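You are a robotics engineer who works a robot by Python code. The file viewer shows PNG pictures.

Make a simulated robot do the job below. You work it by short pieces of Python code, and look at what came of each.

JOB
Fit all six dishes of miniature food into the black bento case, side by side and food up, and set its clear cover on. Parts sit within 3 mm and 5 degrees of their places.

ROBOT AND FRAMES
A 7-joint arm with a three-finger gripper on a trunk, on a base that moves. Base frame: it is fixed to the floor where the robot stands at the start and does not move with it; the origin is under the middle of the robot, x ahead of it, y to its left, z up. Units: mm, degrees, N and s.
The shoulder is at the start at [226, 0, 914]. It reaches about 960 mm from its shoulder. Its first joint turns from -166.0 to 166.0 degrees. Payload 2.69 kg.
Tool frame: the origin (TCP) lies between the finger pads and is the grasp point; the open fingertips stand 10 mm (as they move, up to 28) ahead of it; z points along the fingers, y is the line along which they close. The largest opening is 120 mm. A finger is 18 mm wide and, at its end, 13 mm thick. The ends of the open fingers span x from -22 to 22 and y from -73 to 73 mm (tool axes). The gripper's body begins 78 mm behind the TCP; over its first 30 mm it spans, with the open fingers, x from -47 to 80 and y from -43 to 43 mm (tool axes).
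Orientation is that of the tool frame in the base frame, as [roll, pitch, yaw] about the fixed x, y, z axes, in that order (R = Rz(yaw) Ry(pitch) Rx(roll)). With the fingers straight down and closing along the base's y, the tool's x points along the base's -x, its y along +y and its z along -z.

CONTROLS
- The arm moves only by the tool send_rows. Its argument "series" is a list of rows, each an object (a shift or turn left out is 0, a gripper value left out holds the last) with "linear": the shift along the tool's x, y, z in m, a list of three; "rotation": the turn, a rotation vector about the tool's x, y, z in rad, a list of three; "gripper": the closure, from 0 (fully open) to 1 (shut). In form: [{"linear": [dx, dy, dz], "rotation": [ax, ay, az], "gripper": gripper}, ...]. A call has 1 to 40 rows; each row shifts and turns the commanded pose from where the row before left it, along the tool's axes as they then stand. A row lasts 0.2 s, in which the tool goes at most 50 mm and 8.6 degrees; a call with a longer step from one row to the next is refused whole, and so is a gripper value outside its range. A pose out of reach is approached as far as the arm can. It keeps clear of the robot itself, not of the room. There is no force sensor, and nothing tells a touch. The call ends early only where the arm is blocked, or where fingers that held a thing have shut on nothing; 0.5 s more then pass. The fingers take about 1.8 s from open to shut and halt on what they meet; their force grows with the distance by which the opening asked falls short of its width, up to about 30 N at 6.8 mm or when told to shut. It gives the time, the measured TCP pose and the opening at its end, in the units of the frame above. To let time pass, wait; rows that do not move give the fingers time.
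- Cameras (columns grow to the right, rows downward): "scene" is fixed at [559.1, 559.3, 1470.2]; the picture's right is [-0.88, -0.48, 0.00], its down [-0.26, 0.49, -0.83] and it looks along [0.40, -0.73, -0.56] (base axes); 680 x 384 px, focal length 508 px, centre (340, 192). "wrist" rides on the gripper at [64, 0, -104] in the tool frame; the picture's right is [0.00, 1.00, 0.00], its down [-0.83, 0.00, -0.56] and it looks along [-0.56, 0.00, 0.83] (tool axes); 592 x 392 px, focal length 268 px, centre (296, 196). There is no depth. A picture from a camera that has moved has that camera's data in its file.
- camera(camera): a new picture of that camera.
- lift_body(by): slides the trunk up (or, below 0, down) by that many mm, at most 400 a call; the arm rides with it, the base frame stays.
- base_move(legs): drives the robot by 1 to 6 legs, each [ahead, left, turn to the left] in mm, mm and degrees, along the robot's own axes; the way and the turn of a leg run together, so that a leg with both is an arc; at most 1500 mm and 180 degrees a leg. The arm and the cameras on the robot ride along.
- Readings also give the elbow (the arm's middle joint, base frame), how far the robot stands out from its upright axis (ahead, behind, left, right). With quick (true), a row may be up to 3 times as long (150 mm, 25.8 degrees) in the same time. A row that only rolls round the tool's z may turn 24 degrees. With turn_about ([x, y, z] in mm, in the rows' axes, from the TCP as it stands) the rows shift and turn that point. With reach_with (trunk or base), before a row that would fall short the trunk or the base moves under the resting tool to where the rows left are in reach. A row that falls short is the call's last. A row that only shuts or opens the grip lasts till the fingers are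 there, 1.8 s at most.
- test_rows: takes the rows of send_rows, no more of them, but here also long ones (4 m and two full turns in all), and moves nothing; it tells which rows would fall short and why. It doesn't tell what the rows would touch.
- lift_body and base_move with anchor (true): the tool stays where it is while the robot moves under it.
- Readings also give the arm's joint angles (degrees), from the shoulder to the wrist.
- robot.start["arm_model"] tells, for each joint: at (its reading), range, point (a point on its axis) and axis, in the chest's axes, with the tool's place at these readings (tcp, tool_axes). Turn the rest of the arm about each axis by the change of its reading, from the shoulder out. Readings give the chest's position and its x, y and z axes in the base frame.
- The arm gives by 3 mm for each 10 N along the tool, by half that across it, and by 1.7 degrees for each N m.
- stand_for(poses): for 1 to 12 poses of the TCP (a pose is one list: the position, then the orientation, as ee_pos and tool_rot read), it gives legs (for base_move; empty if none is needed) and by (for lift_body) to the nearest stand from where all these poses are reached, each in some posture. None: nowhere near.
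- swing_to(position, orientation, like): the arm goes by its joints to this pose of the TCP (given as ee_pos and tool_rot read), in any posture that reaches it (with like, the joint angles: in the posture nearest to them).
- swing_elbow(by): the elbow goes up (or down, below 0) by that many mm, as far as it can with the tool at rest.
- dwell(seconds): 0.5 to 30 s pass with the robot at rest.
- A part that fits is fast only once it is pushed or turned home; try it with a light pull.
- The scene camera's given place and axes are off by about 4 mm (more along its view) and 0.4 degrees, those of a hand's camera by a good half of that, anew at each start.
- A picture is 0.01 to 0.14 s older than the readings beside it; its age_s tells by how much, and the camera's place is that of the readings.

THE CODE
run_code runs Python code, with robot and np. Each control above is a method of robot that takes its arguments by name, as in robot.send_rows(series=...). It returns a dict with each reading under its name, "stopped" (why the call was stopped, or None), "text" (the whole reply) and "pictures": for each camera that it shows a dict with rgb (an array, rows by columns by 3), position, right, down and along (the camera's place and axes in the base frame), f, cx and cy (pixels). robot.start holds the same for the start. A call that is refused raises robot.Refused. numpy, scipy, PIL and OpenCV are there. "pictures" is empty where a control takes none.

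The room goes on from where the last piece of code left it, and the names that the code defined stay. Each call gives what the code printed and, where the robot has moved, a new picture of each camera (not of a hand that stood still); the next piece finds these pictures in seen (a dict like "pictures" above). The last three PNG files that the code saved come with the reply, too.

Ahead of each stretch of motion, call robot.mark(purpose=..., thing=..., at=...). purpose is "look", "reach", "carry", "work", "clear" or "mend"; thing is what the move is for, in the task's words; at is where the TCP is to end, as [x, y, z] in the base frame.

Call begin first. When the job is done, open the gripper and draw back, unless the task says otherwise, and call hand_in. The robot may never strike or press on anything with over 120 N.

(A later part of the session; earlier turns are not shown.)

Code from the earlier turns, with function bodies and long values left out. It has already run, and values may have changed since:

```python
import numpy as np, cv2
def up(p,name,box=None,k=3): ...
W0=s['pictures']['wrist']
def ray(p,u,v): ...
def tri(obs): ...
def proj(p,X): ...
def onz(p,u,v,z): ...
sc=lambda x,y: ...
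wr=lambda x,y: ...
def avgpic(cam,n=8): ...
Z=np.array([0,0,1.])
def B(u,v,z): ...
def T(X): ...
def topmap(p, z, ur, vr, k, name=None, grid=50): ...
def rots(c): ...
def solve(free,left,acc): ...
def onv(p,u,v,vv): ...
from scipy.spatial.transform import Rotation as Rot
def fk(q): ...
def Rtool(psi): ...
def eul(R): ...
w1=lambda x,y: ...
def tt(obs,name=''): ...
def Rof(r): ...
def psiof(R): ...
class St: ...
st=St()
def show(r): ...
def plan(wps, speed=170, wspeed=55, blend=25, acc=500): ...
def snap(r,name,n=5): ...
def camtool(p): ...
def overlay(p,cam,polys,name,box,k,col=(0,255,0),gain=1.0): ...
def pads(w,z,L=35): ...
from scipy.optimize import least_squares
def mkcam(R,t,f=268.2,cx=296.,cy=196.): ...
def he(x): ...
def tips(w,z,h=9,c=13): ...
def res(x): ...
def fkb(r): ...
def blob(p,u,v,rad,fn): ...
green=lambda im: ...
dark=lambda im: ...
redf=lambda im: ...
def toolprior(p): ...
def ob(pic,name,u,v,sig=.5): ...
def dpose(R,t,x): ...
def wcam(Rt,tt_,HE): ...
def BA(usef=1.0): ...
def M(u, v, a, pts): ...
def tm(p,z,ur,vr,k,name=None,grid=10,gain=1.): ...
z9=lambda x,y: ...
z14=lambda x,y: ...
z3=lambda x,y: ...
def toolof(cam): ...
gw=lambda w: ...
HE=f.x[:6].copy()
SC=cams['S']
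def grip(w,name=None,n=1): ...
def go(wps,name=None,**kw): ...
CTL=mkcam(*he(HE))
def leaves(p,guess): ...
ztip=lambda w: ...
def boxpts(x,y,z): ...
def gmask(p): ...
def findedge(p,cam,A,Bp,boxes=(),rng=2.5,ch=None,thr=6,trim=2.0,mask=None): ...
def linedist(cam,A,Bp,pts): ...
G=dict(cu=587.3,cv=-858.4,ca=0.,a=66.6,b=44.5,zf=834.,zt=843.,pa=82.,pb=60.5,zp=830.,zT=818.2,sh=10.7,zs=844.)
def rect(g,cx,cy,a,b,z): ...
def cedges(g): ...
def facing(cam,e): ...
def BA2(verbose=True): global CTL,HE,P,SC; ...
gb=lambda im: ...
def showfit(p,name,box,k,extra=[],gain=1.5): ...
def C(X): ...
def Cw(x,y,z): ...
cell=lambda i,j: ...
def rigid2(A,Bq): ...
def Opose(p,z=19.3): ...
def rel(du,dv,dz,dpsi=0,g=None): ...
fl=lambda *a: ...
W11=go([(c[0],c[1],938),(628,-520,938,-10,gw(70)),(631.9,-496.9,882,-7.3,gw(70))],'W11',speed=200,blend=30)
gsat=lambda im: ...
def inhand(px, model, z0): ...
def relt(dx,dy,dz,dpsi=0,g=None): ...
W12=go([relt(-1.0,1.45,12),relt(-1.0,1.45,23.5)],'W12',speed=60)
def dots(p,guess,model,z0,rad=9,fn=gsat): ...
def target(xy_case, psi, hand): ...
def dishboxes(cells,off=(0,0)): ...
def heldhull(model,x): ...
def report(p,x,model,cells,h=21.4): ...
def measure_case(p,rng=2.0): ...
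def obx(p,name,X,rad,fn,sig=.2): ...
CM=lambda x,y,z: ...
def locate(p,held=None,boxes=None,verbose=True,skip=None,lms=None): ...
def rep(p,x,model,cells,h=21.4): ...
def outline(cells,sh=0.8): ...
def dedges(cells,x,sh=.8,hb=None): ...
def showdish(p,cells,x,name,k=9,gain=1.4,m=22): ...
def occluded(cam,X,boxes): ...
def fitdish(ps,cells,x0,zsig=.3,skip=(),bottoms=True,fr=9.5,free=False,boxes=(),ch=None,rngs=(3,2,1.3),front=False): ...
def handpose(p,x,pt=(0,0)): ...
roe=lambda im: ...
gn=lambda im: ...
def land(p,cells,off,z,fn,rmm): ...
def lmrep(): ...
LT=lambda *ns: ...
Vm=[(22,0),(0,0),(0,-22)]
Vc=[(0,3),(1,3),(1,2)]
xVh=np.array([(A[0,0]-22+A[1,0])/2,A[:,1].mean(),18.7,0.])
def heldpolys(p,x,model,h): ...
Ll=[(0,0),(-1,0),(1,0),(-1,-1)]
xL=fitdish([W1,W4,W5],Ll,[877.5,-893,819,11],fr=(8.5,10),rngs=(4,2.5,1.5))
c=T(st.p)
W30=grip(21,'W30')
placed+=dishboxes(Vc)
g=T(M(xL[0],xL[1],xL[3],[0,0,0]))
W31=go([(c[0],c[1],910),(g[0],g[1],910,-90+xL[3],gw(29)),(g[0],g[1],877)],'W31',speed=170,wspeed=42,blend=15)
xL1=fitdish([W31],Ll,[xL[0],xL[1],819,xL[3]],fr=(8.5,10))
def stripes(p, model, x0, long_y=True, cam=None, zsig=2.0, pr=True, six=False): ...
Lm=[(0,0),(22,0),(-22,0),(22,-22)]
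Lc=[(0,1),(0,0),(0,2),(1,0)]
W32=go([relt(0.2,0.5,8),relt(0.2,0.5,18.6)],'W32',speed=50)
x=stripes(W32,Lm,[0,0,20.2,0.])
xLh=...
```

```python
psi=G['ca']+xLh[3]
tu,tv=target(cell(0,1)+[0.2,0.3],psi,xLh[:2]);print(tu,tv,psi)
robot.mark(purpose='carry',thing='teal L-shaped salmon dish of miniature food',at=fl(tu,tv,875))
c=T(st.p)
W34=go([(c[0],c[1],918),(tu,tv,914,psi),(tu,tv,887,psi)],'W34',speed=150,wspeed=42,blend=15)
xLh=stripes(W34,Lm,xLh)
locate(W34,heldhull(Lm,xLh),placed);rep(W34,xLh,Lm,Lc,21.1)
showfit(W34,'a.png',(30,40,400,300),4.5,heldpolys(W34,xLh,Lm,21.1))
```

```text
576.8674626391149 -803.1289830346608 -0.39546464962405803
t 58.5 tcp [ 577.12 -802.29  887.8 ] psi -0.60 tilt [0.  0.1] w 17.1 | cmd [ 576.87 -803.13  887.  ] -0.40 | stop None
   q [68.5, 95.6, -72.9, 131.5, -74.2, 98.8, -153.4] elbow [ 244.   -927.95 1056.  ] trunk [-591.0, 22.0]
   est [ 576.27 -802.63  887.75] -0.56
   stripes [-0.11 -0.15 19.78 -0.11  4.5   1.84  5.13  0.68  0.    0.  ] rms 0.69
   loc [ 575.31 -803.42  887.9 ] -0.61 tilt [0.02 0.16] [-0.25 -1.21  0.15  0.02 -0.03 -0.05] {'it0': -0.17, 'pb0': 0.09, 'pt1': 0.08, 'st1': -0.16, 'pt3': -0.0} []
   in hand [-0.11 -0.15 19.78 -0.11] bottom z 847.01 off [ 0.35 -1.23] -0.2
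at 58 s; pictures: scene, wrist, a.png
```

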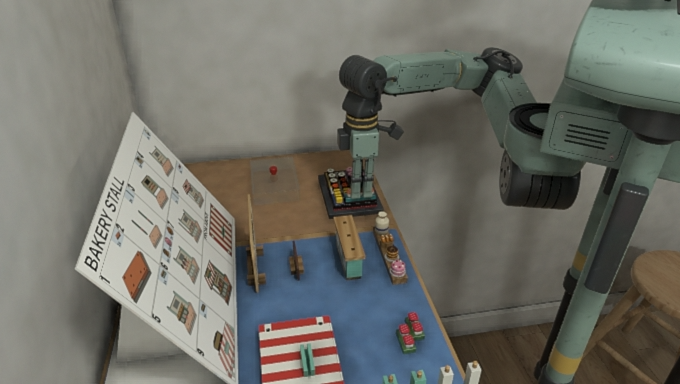

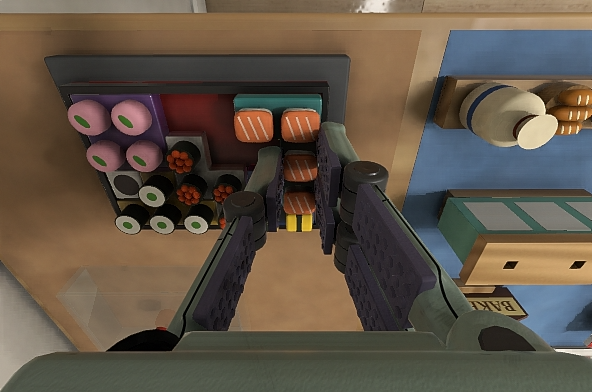

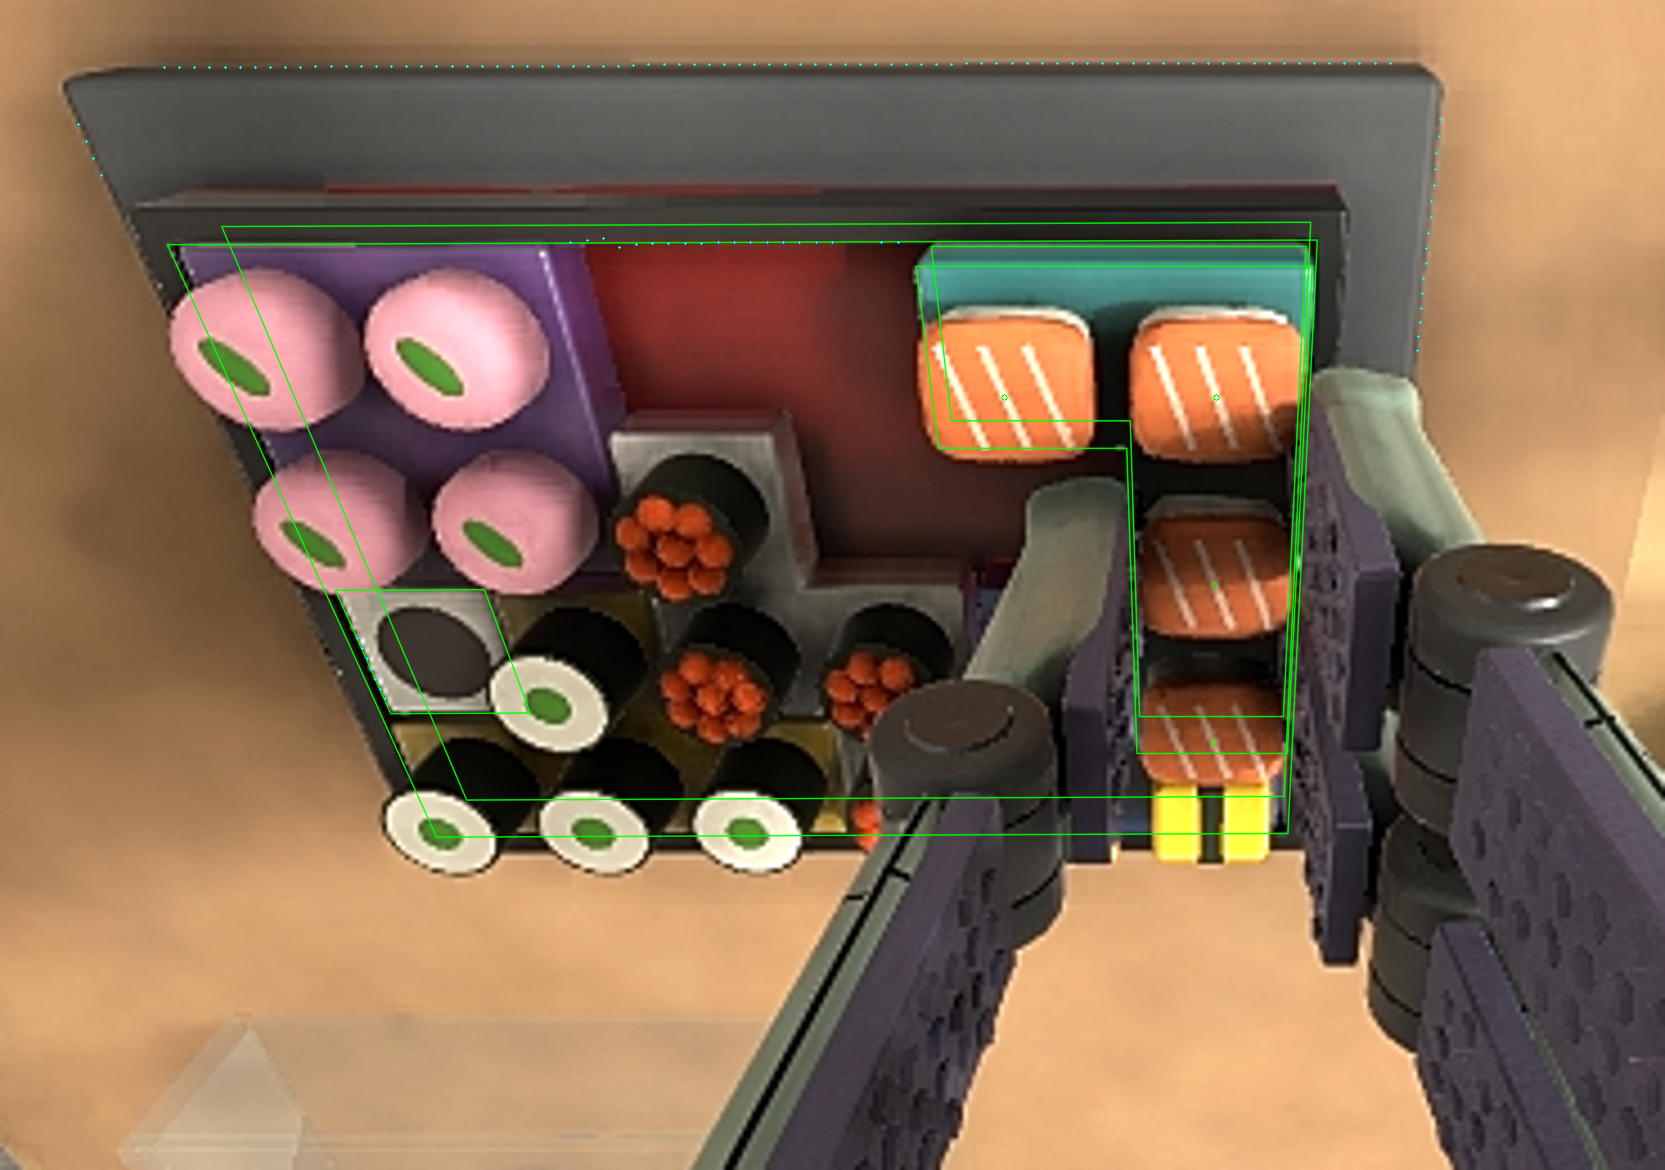

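```python
L8=('33','43','53','42','40','50','41','51')
locate(W34,heldhull(Lm,xLh),placed,lms=LT(*L8));o,a,zb=rep(W34,xLh,Lm,Lc,21.1)
W35=go([rel(-o[1]-0.35,0.25,-1.8,0.1)],'W35',speed=20)
locate(W35,heldhull(Lm,xLh),placed,lms=LT(*L8));o,a,zb=rep(W35,xLh,Lm,Lc,21.1)
if -0.65<o[0]<0.9 and -0.65<o[1]<1.4:
    W36=go([rel(0,0,-4),rel(min(0,-0.2-o[1]),max(0,o[0]+.1),834.2-zb)],'W36',speed=20,blend=1)
    x=stripes(W36,Lm,xLh)
    locate(W36,heldhull(Lm,xLh),placed,lms=LT(*L8));o,a,zb=rep(W36,x,Lm,Lc,21.1)
    showfit(W36,'a.png',(30,40,400,300),4.5,heldpolys(W36,x,Lm,21.1))
```

```text
loc [ 575.35 -803.36  887.9 ] -0.61 tilt [0.05 0.14] [-0.25 -1.15  0.15  0.02 -0.06 -0.05] {'it0': -0.27, 'pb0': -0.05, 'pt1': 0.07, 'st1': -0.13, 'pt3': 0.04} [array([-0.25, -0.04]), array([-0.21,  0.09]), array([-0.09,  0.16]), array([-0.31, -0.05]), array([ 0.13, -0.08]), array([0.1 , 0.05]), array([0.27, 0.09]), array([0.27, 0.27])]
   in hand [-0.11 -0.15 19.78 -0.11] bottom z 847.01 off [ 0.31 -1.17] -0.2
t 59.0 tcp [ 578.82 -802.89  885.3 ] psi -0.60 tilt [0.  0.2] w 17.1 | cmd [ 577.69 -802.88  885.2 ] -0.30 | stop None
   q [68.3, 95.4, -73.3, 131.5, -74.6, 98.6, -153.3] elbow [ 246.67 -928.31 1057.4 ] trunk [-591.0, 22.0]
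   est [ 577.9  -802.96  885.27] -0.51
   loc [ 576.47 -803.53  885.52] -0.60 tilt [0.06 0.18] [-0.76 -1.34  0.25  0.02 -0.05 -0.09] {'it0': -0.43, 'pb0': -0.06, 'pt1': 0.09, 'st1': -0.11, 'pt3': 0.01} [array([-0.24, -0.01]), array([-0.32,  0.05]), array([-0.15,  0.12]), array([-0.26,  0.01]), array([ 0.19, -0.01]), array([0.15, 0.1 ]), array([0.24, 0.1 ]), array([0.14, 0.2 ])]
   in hand [-0.11 -0.15 19.78 -0.11] bottom z 844.62 off [ 0.44 -0.04] -0.19
t 60.1 tcp [ 577.7  -802.37  876.4 ] psi -0.60 tilt [0.1 0.1] w 17.1 | cmd [ 577.53 -802.34  874.78] -0.30 | stop None
   q [68.4, 94.7, -74.7, 132.1, -76.1, 97.9, -153.1] elbow [ 240.54 -928.24 1052.1 ] trunk [-591.0, 22.0]
   est [ 577.4 -802.2  875.7] -0.54
   stripes [-0.12 -0.15 19.76 -0.1   4.5   1.84  5.13  0.68  0.    0.  ] rms 0.68
   loc [ 576.7  -802.52  875.32] -0.55 tilt [0.13 0.11] [-0.35 -0.69 -0.38  0.05 -0.04 -0.01] {'it0': -0.21, 'pb0': -0.1, 'pt1': 0.11, 'st1': -0.13, 'pt3': -0.02} [array([-0.31, -0.07]), array([-0.23,  0.08]), array([-0.23,  0.01]), array([-0.34, -0.04]), array([ 0.19, -0.05]), array([0.07, 0.03]), array([0.25, 0.09]), array([0.27, 0.21])]
   in hand [-0.12 -0.15 19.76 -0.1 ] bottom z 834.44 off [-0.52  0.25] -0.14
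at 60 s; pictures: scene, wrist, a.png
```

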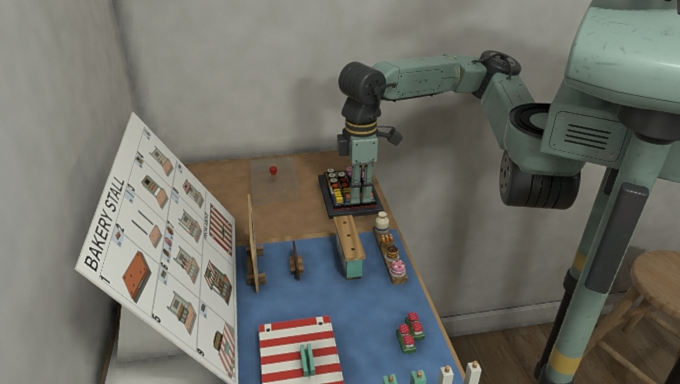

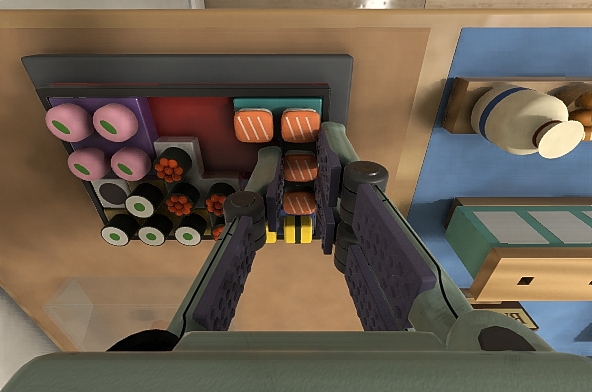

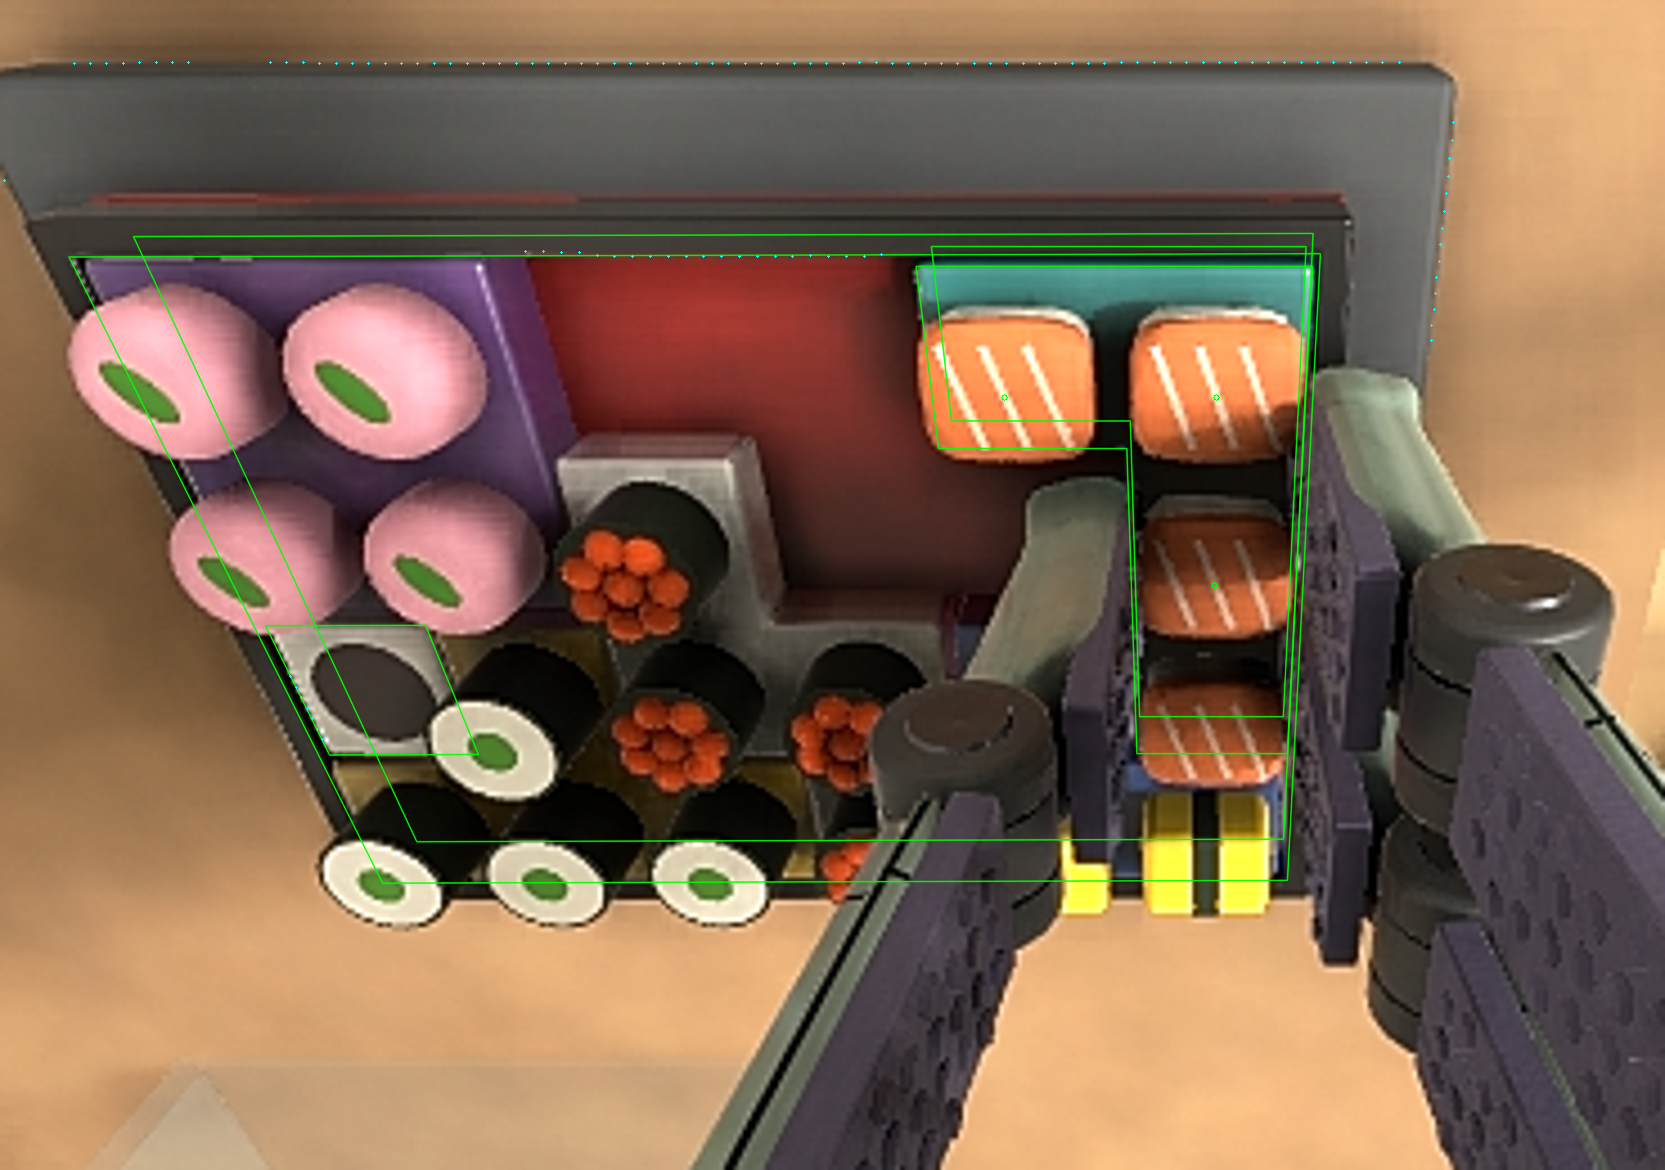

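```python
print('rack',T(onz(W0['cam'],390,157,835)),T(onz(W0['cam'],415,205,835)),'post',T(onv(SC,447,372,-270)))
Zl=[(0,0),(-1,0),(0,-1),(1,-1)]
xZ=fitdish([W11,W12],Zl,[583,-441.3,819,.7],fr=(10,8.5))
c=T(st.p)
robot.mark(purpose='clear',thing='teal L-shaped salmon dish of miniature food',at=fl(*c))
W37=grip(23,'W37')
x=stripes(W37,Lm,xLh);locate(W37,heldhull(Lm,xLh),placed,lms=LT(*L8));o,a,zb=rep(W37,x,Lm,Lc,21.1)
placed+=dishboxes(Lc)
g=T(M(xZ[0],xZ[1],xZ[3],[0,-11,0]));print(g)
robot.mark(purpose='reach',thing='green Z-shaped tuna dish of miniature food',at=fl(g[0],g[1],863))
W38=go([(c[0],c[1],942),(g[0],-490,935,-80,gw(45)),(g[0],g[1],905,-90+xZ[3],gw(46)),(g[0],g[1],877)],'W38',speed=190,wspeed=42,blend=22)
Zm=[(0,11),(22,11),(0,-11),(-22,-11)];Zc=[(2,1),(1,1),(2,0),(3,0)]
x=stripes(W38,Zm,[0,0,37.5,0.],long_y=False)
up(W38,'a.png',(220,70,390,230),8)
```

```text
rack [ 543.92 -264.4   835.  ] [ 639.43 -272.69  835.  ] post [ 590.11 -270.    956.62]
dish [ 582.73 -441.01  819.01    1.39    0.8     9.  ] sd [0.25 0.11 0.3  0.52] {'W11t4': -1.31, 'W11b5': 0.19, 'W12t4': 0.41, 'W12b5': -0.18}
t 60.6 tcp [ 577.62 -802.3   876.2 ] psi -0.60 tilt [0.1 0.1] w 22.3 | cmd [ 577.53 -802.34  874.78] -0.30 | stop None
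   q [68.5, 94.7, -74.7, 132.2, -76.1, 97.9, -153.1] elbow [ 242.08 -927.3  1050.4 ] trunk [-591.0, 22.0]
   stripes [-0.11 -0.18 19.62 -0.1   4.5   1.85  5.14  0.68  0.   -0.  ] rms 0.66
   loc [ 576.62 -802.45  875.2 ] -0.57 tilt [0.24 0.1 ] [-0.21 -0.53 -0.26  0.1  -0.11 -0.03] {'it0': -0.13, 'pb0': -0.05, 'pt1': 0.15, 'st1': -0.29, 'pt3': -0.03} [array([-0.31, -0.05]), array([-0.24,  0.08]), array([-0.15,  0.02]), array([-0.33, -0.04]), array([ 0.15, -0.1 ]), array([0.19, 0.05]), array([0.26, 0.08]), array([0.26, 0.19])]
   in hand [-0.11 -0.18 19.62 -0.1 ] bottom z 834.45 off [-0.56  0.23] -0.17
[ 571.73 -441.27    0.  ]
t 64.0 tcp [ 572.08 -441.77  876.3 ] psi -88.50 tilt [-0.1 -0.1] w 44.9 | cmd [ 571.73 -441.27  877.  ] -88.61 | stop None
   q [7.8, 108.6, -76.3, 141.4, -67.8, 83.8, 4.0] elbow [ 573.7  -802.22 1138.8 ] trunk [-591.0, 22.0]
   est [ 571.83 -441.4   876.3 ] -88.41
   stripes [-0.29 -0.04 36.43  1.    4.51  1.87  5.18  0.54 -0.    0.  ] rms 0.57
at 64 s; pictures: scene, wrist, a.png
```

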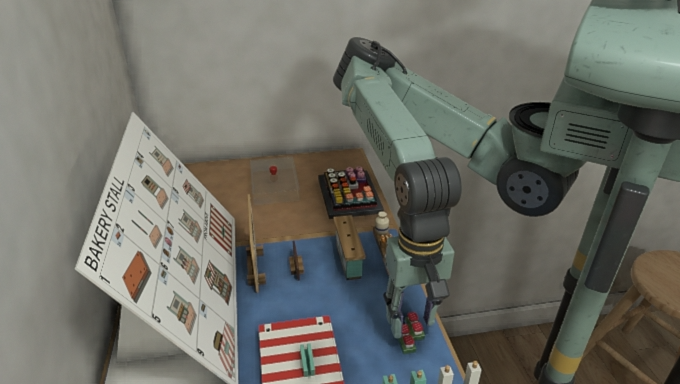

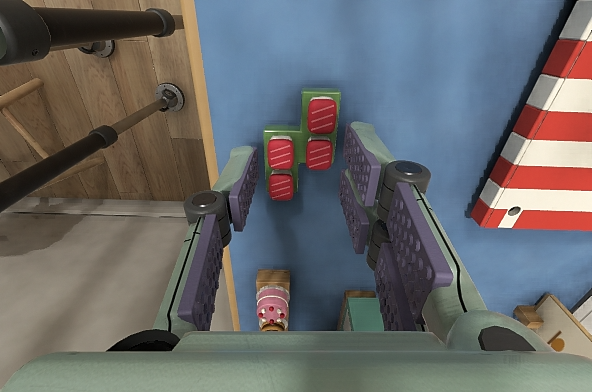

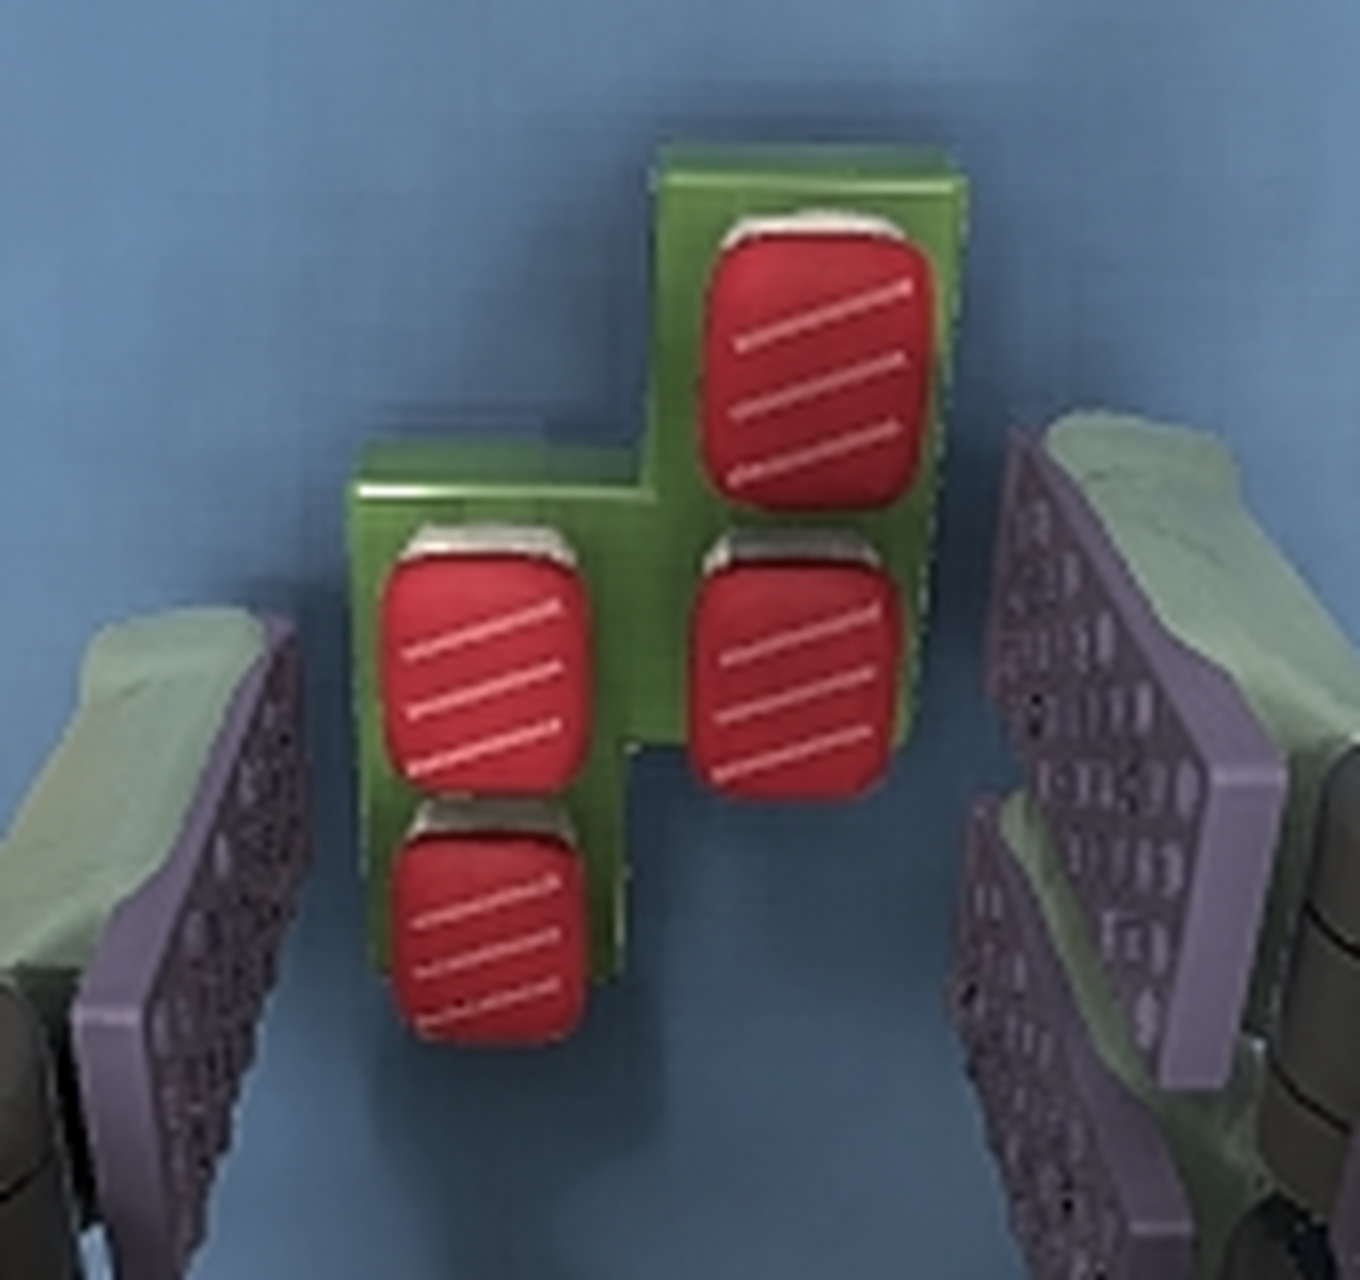

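```python
W39=go([relt(0,0.1,7,-0.9),relt(0,0.1,13.5,-0.9)],'W39',speed=40)
x=stripes(W39,Zm,[0,0,23,0.],long_y=False)
if abs(x[0])<2 and abs(x[1])<1.3 and 22.2<x[2]<23.6:
    W40=grip(30,'W40');xZh=stripes(W40,Zm,[x[0],0,x[2],0.],long_y=False)
    showfit(W40,'a.png',(210,80,400,230),8,heldpolys(W40,xZh+[0,-11,0,0],[(a,b+11) for a,b in Zm],21.1),gain=1.2)
```

```text
t 64.9 tcp [ 571.08 -441.73  863.3 ] psi -89.60 tilt [-0.1 -0.1] w 44.9 | cmd [ 571.83 -441.27  863.5 ] -89.51 | stop None
   q [7.6, 108.3, -78.5, 142.1, -69.8, 82.5, 5.4] elbow [ 578.11 -800.26 1135.2 ] trunk [-591.0, 22.0]
   est [ 571.7  -441.5   863.72] -89.43
   stripes [ 0.4  -0.15 23.96 -0.03  4.5   1.87  5.19  0.57 -0.    0.  ] rms 0.62
at 65 s; pictures: scene, wrist
```

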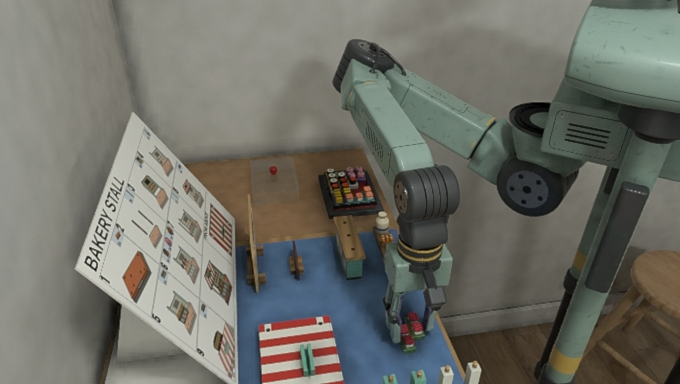

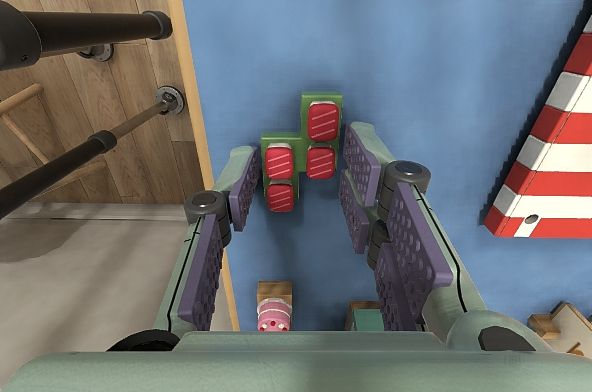

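```python
r=robot.send_rows(series=[{'linear':[0,0,0.0009],'gripper':float(gw(41))},{'gripper':float(gw(30))}])
st.p=st.p-0.9*Z;st.g=gw(30);st.r=r;show(r);W40=snap(r,'W40');W40['cam']=wcam(*toolprior(W40),HE)
xZh=stripes(W40,Zm,[.4,0,23.2,0.],long_y=False)
Zm0=[(a,b+11) for a,b in Zm]
showfit(W40,'a.png',(210,80,400,230),8,heldpolys(W40,xZh+[0,-11,0,0],Zm0,21.1),gain=1.2)
```

```text
t 65.9 tcp [ 571.66 -441.17  863.2 ] psi -89.60 tilt [-0.1 -0.1] w 36.0 | cmd [ 571.83 -441.27  862.6 ] -89.51 | stop None
   q [7.6, 108.3, -78.7, 142.2, -70.0, 82.4, 5.4] elbow [ 578.47 -798.87 1138.8 ] trunk [-591.0, 22.0]
   stripes [ 0.53 -0.15 22.83  0.01  4.5   1.88  5.18  0.58  0.    0.  ] rms 0.71
at 66 s; pictures: scene, wrist, a.png
```

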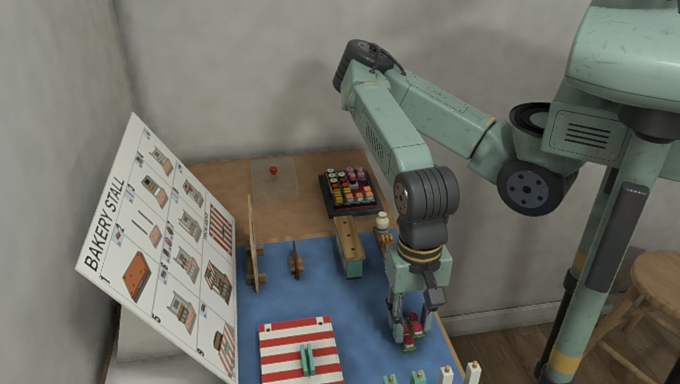

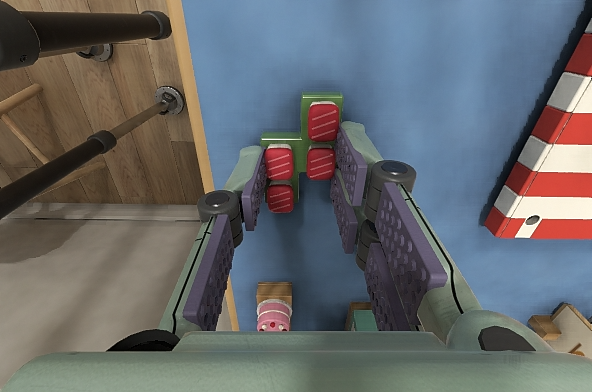

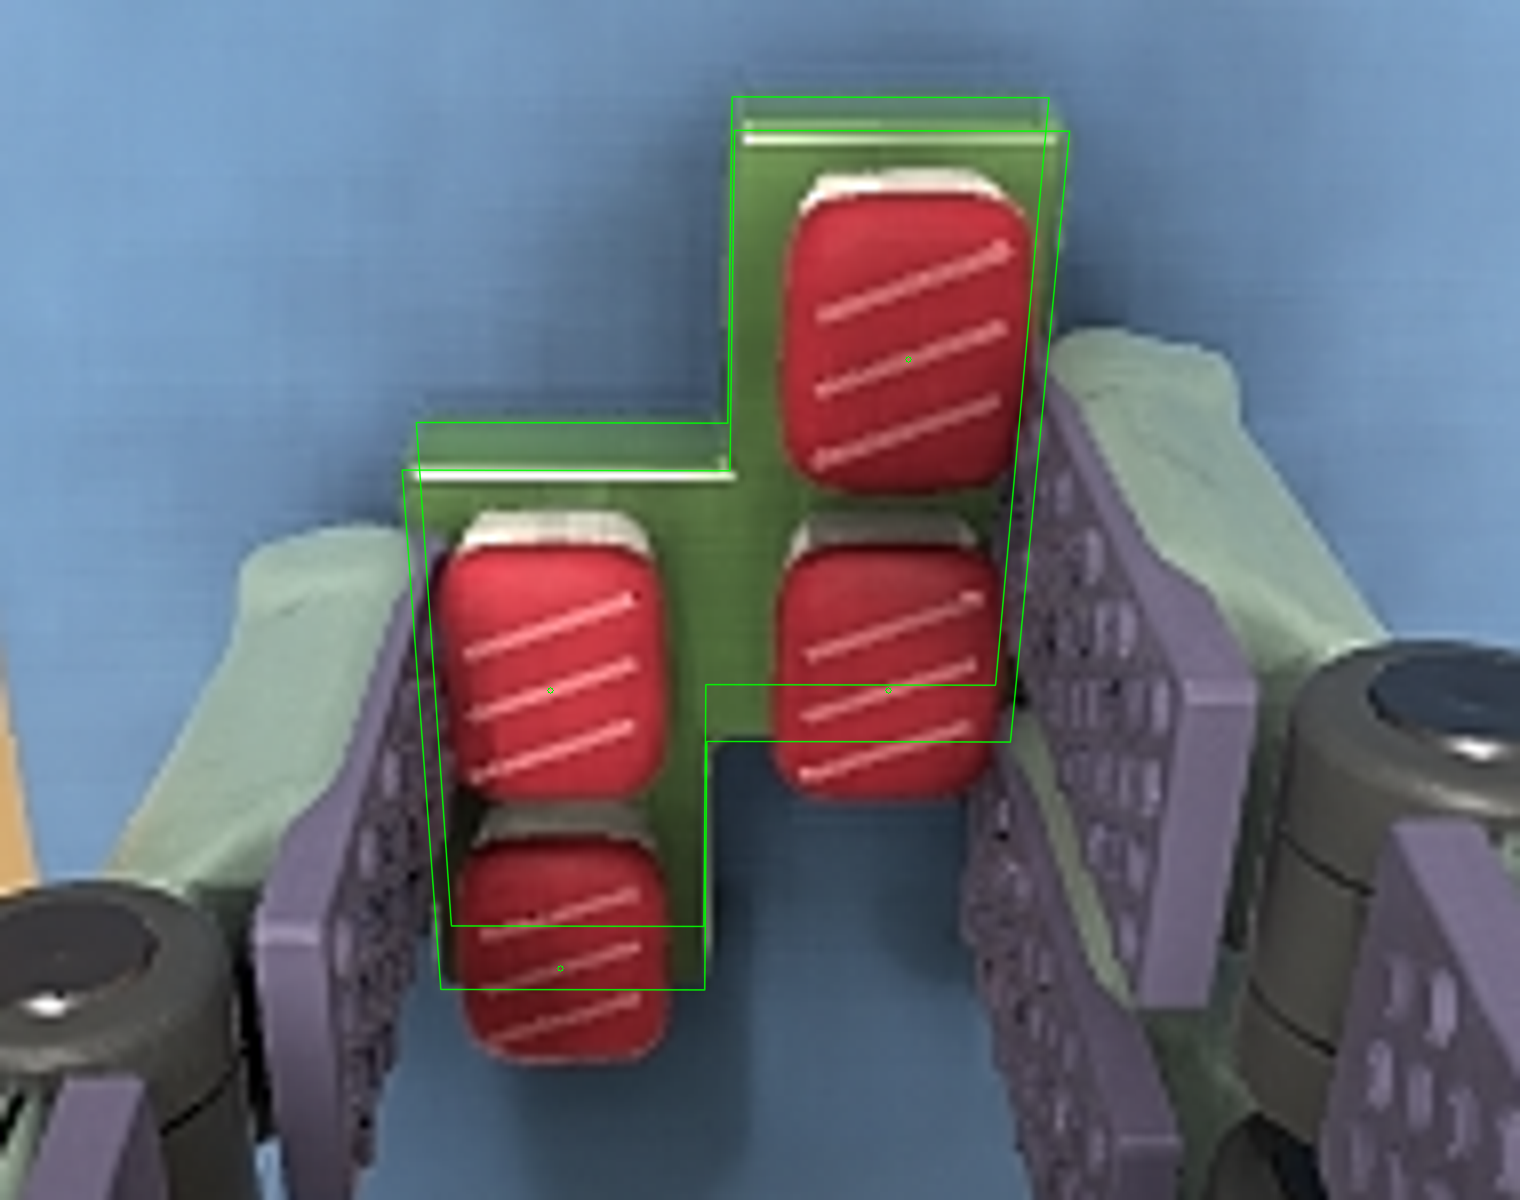

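```python
psi=-90+G['ca']+xZh[3]
tu,tv=target(cell(2,0.5)+[0.3,0.6],psi,xZh[:2]);print(tu,tv,psi)
robot.mark(purpose='carry',thing='green Z-shaped tuna dish of miniature food',at=fl(tu,tv,884))
W41=go([rel(0,0,12)],'W41',speed=60)
x=stripes(W41,Zm,xZh,long_y=False,six=True)
if np.abs(x-xZh).max()<0.6:
    c=T(st.p)
    W42=go([(c[0],c[1],944),(tu,tv,944,psi),(tu,tv,890.5,psi)],'W42',speed=160,wspeed=42,blend=30,acc=350)
    xZh=stripes(W42,Zm,xZh,long_y=False)
    ZH=heldhull(Zm,xZh)
    locate(W42,ZH,placed);rep(W42,xZh,Zm,Zc,21.1)
    showfit(W42,'a.png',(170,0,490,280),5,heldpolys(W42,xZh+[0,-11,0,0],Zm0,21.1),gain=1.2)
```

```text
566.1610572757573 -847.8697418888265 -90.28623810399644
t 66.7 tcp [ 571.91 -440.86  874.7 ] psi -89.40 tilt [ 0.  -0.1] w 36.0 | cmd [ 571.83 -441.27  874.6 ] -89.51 | stop None
   q [8.0, 108.8, -76.6, 141.6, -68.0, 83.4, 4.9] elbow [ 572.23 -800.38 1136.8 ] trunk [-591.0, 22.0]
   est [ 571.81 -441.22  874.43] -89.33
   stripes [ 0.67 -0.17 22.53 -0.03  4.5   1.88  5.17  0.58  0.03  0.32] rms 0.73
t 70.9 tcp [ 565.03 -848.99  891.  ] psi -90.40 tilt [-0.1  0.1] w 36.0 | cmd [ 566.16 -847.87  890.5 ] -90.29 | stop None
   q [73.5, 98.9, -75.3, 127.0, -73.9, 96.2, -73.1] elbow [ 215.81 -916.83 1078.9 ] trunk [-591.0, 22.0]
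   est [ 564.86 -848.98  890.26] -90.34
   stripes [ 0.56 -0.15 22.77 -0.    4.5   1.88  5.18  0.57 -0.    0.  ] rms 0.6
   loc [ 565.39 -849.01  890.52] -90.34 tilt [-0.07  0.12] [ 0.44  0.31  0.26  0.01 -0.01  0.  ] {'pt0': 0.03, 'pt2': -0.04} []
   in hand [ 0.56 -0.15 22.77 -0.  ] bottom z 846.65 off [ 1.33 -0.22] -0.04
at 71 s; pictures: scene, wrist, a.png
```

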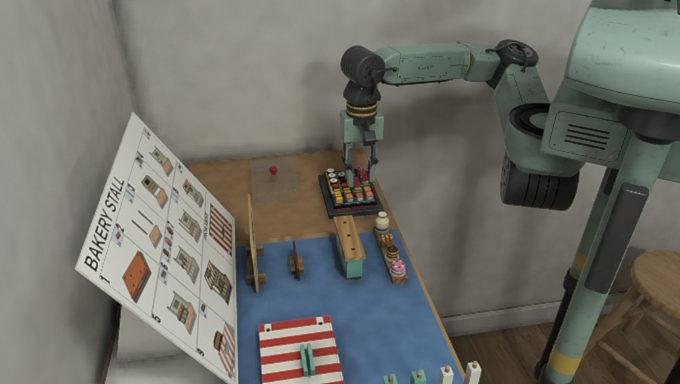

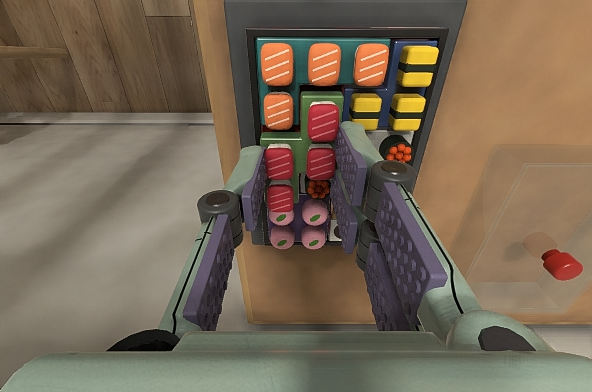

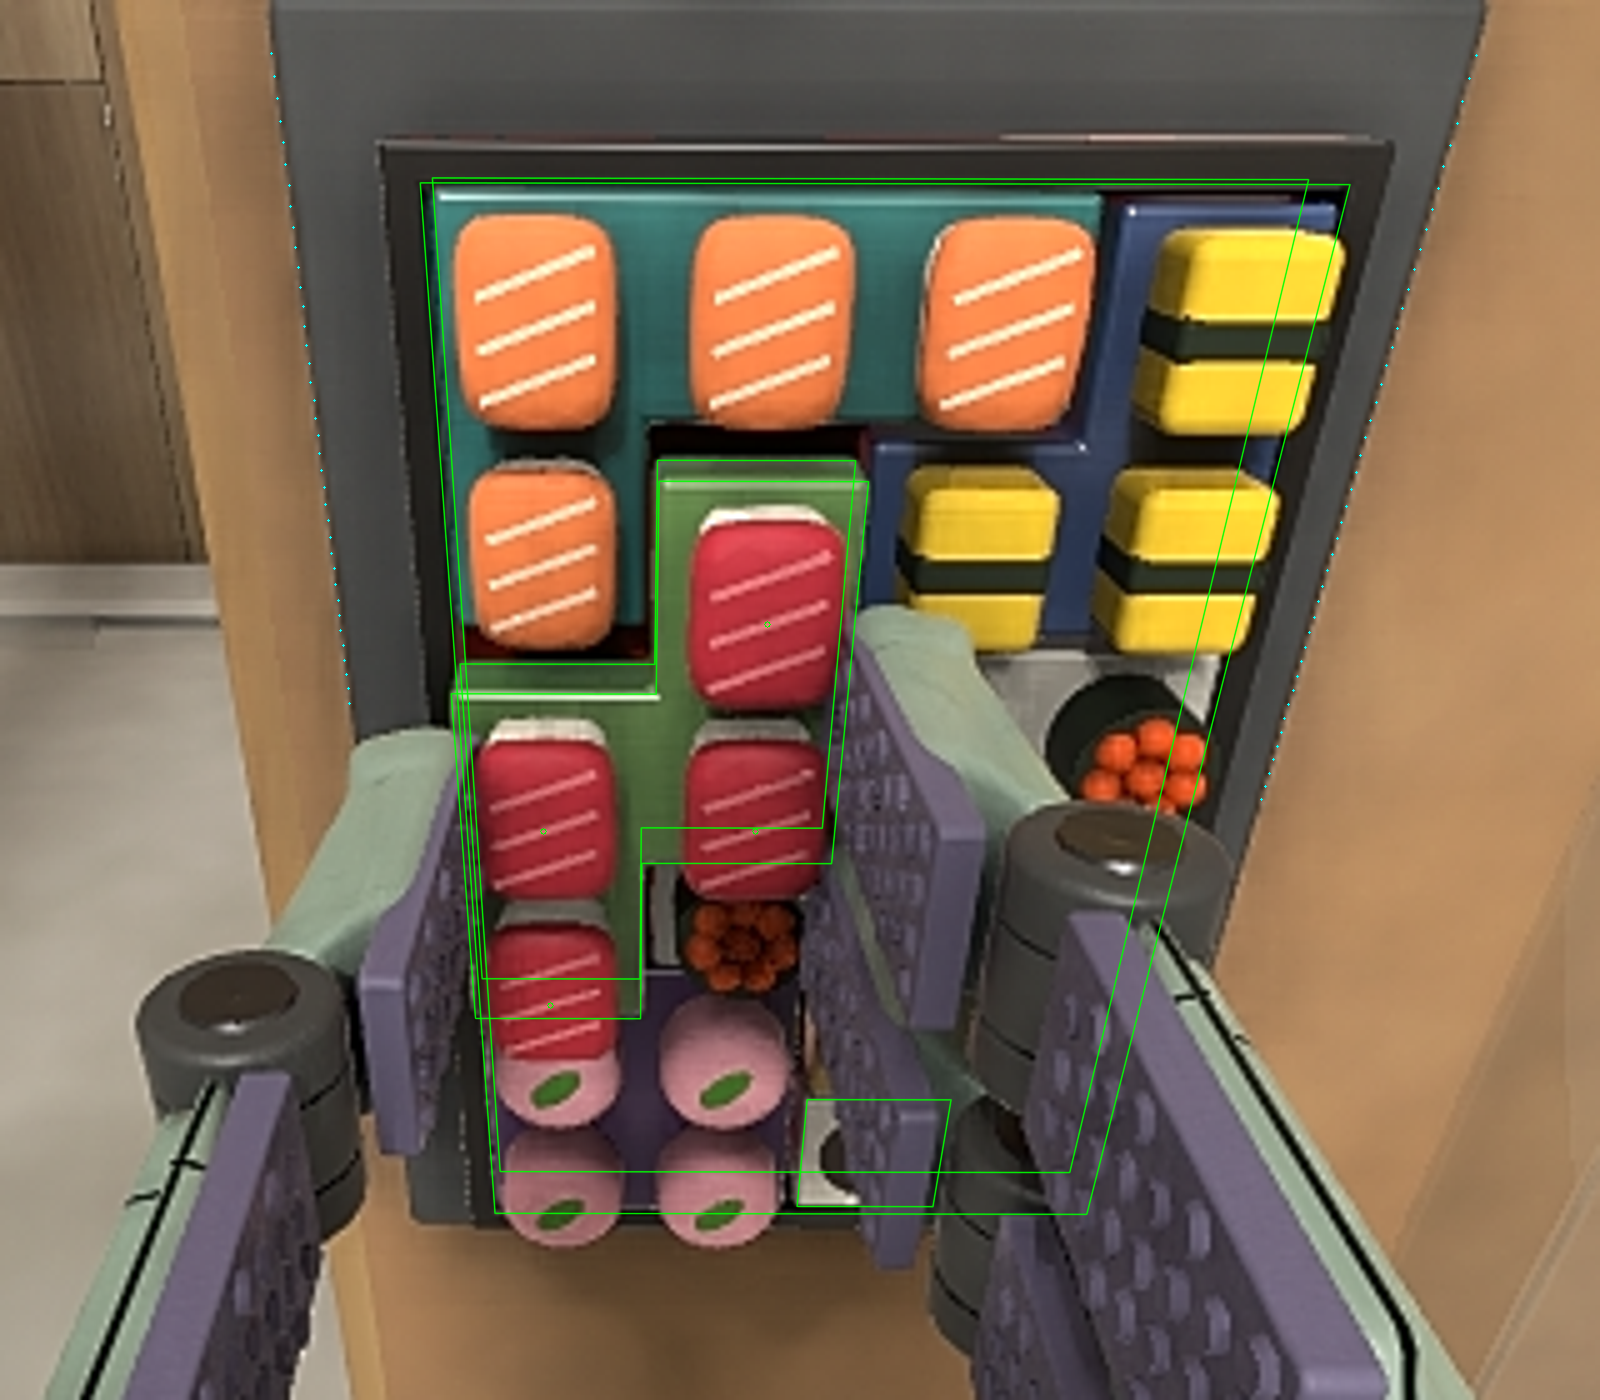

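```python
Lm2=[(0,0),(0,-22),(0,22),(-22,-22)]
def zcheck(p,zrel):
    xz=stripes(p,Zm,xZh,long_y=False,six=False)
    locate(p,ZH,placed,lms=LT('40','50','41','51'));o,a,zb=rep(p,xz,Zm,Zc,21.1)
    xl=stripes(p,Lm2,[44+o[0]+1.1,11,xz[2]+zb-834.5,0],long_y=False);rep(p,xl,Lm2,Lc,21.1)
    print('   Z above L by',xl[2]-xz[2],'tips above food',xl[2]-28)
    return o,a,zb,xl
o,a,zb,xl=zcheck(W42,12)
```

```text
stripes [ 0.56 -0.15 22.77 -0.    4.5   1.88  5.18  0.57 -0.    0.  ] rms 0.6
   loc [ 565.42 -848.88  890.54] -90.33 tilt [-0.08  0.11] [ 0.38  0.43  0.28 -0.   -0.01  0.02] {'pt0': 0.01, 'pt2': -0.01} [array([-0.09, -0.03]), array([-0.01,  0.03]), array([ 0.05, -0.01]), array([0.14, 0.01])]
   in hand [ 0.56 -0.15 22.77 -0.  ] bottom z 846.67 off [ 1.2  -0.19] -0.02
   stripes [46.38 10.91 34.8   0.18  4.5   1.85  5.11  0.76 -0.    0.  ] rms 0.45
   in hand [46.38 10.91 34.8   0.18] bottom z 834.71 off [-0.66 -0.16] -0.2
   Z above L by 12.03282252731082 tips above food 6.804309771149498
at 71 s; pictures: none, as the robot has not moved
```

```python
W43=go([rel(0.1,0.9,-1.6)],'W43',speed=15)
o,a,zb,xl=zcheck(W43,10)
if abs(o[0])<0.9 and abs(o[1]-.1)<0.7:
    W44=go([rel(0,0,-(xl[2]-28-0.5))],'W44',speed=12)
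    o,a,zb,xl=zcheck(W44,6)
    showfit(W44,'a.png',(170,0,490,280),5,heldpolys(W44,xZh+[0,-11,0,0],Zm0,21.1),gain=1.2)
```

```text
t 71.4 tcp [ 567.07 -848.06  889.7 ] psi -90.40 tilt [-0.1  0.1] w 36.0 | cmd [ 566.26 -846.97  888.9 ] -90.29 | stop None
   q [73.2, 98.9, -75.5, 127.0, -74.0, 96.1, -72.9] elbow [ 213.46 -918.79 1078.7 ] trunk [-591.0, 22.0]
   est [ 566.55 -848.36  889.43] -90.32
   stripes [ 0.56 -0.15 22.76 -0.    4.5   1.88  5.18  0.57  0.    0.  ] rms 0.6
   loc [ 566.59 -848.03  889.62] -90.36 tilt [-0.1   0.11] [-0.18  0.28  0.19  0.02 -0.02 -0.04] {'pt0': 0.01, 'pt2': -0.06} [array([-0.07, -0.08]), array([-0.03, -0.01]), array([-0.07,  0.01]), array([0.  , 0.05])]
   in hand [ 0.56 -0.15 22.76 -0.  ] bottom z 845.76 off [0.33 0.95] -0.05
   stripes [45.54  9.71 33.86  0.14  4.5   1.85  5.11  0.76 -0.    0.  ] rms 0.45
   in hand [45.54  9.71 33.86  0.14] bottom z 834.74 off [-0.67 -0.18] -0.2
   Z above L by 11.095608728533843 tips above food 5.858103267236594
at 71 s; pictures: scene, wrist
```

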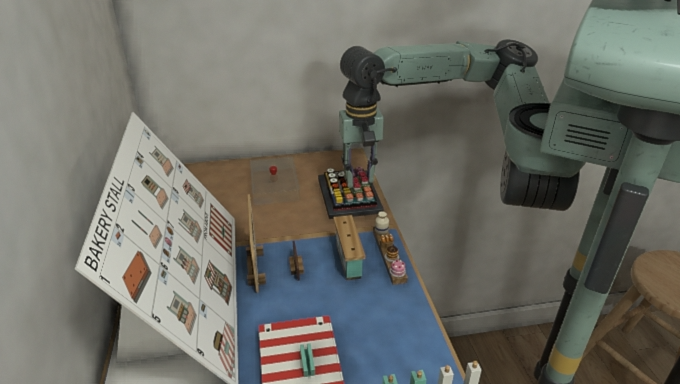

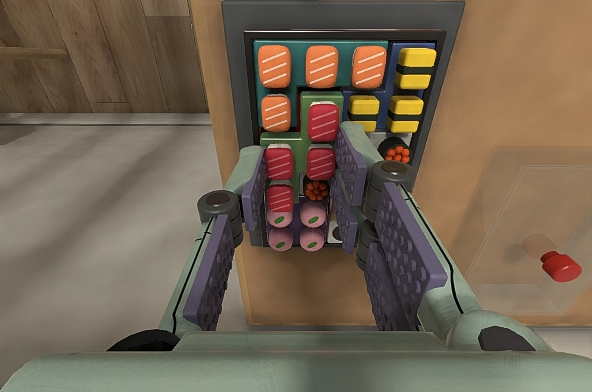

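```python
W44=go([rel(-0.6,0.1,-0.8),rel(-0.6,0.1,-5.4)],'W44',speed=10,blend=.5)
o,a,zb,xl=zcheck(W44,6)
showfit(W44,'a.png',(170,0,490,280),5,heldpolys(W44,xZh+[0,-11,0,0],Zm0,21.1),gain=1.2)
```

```text
t 72.2 tcp [ 565.43 -845.96  885.7 ] psi -90.40 tilt [0.1 0.2] w 36.0 | cmd [ 565.66 -846.87  883.5 ] -90.29 | stop None
   q [73.6, 98.5, -75.8, 127.6, -74.4, 95.7, -72.8] elbow [ 213.61 -916.85 1075.2 ] trunk [-591.0, 22.0]
   est [ 564.79 -846.4   885.78] -90.35
   stripes [ 0.56 -0.15 22.76 -0.    4.5   1.88  5.18  0.57  0.    0.  ] rms 0.59
   loc [ 564.78 -846.79  885.49] -90.35 tilt [0.11 0.21] [ 0.23 -0.31 -0.29  0.    0.    0.  ] {'pt0': -0.1, 'pt2': -0.07, 'pt3': 0.07} [array([-0.12, -0.08]), array([ 0.09, -0.05]), array([ 0.01, -0.09]), array([0.14, 0.02])]
   in hand [ 0.56 -0.15 22.76 -0.  ] bottom z 841.63 off [-0.97 -0.71] -0.04
   stripes [43.98 11.44 29.89  0.12  4.5   1.86  5.12  0.77 -0.    0.  ] rms 0.46
   in hand [43.98 11.44 29.89  0.12] bottom z 834.65 off [-0.43 -0.09] -0.16
   Z above L by 7.129912276977418 tips above food 1.8915166850288117
at 72 s; pictures: scene, wrist, a.png
```

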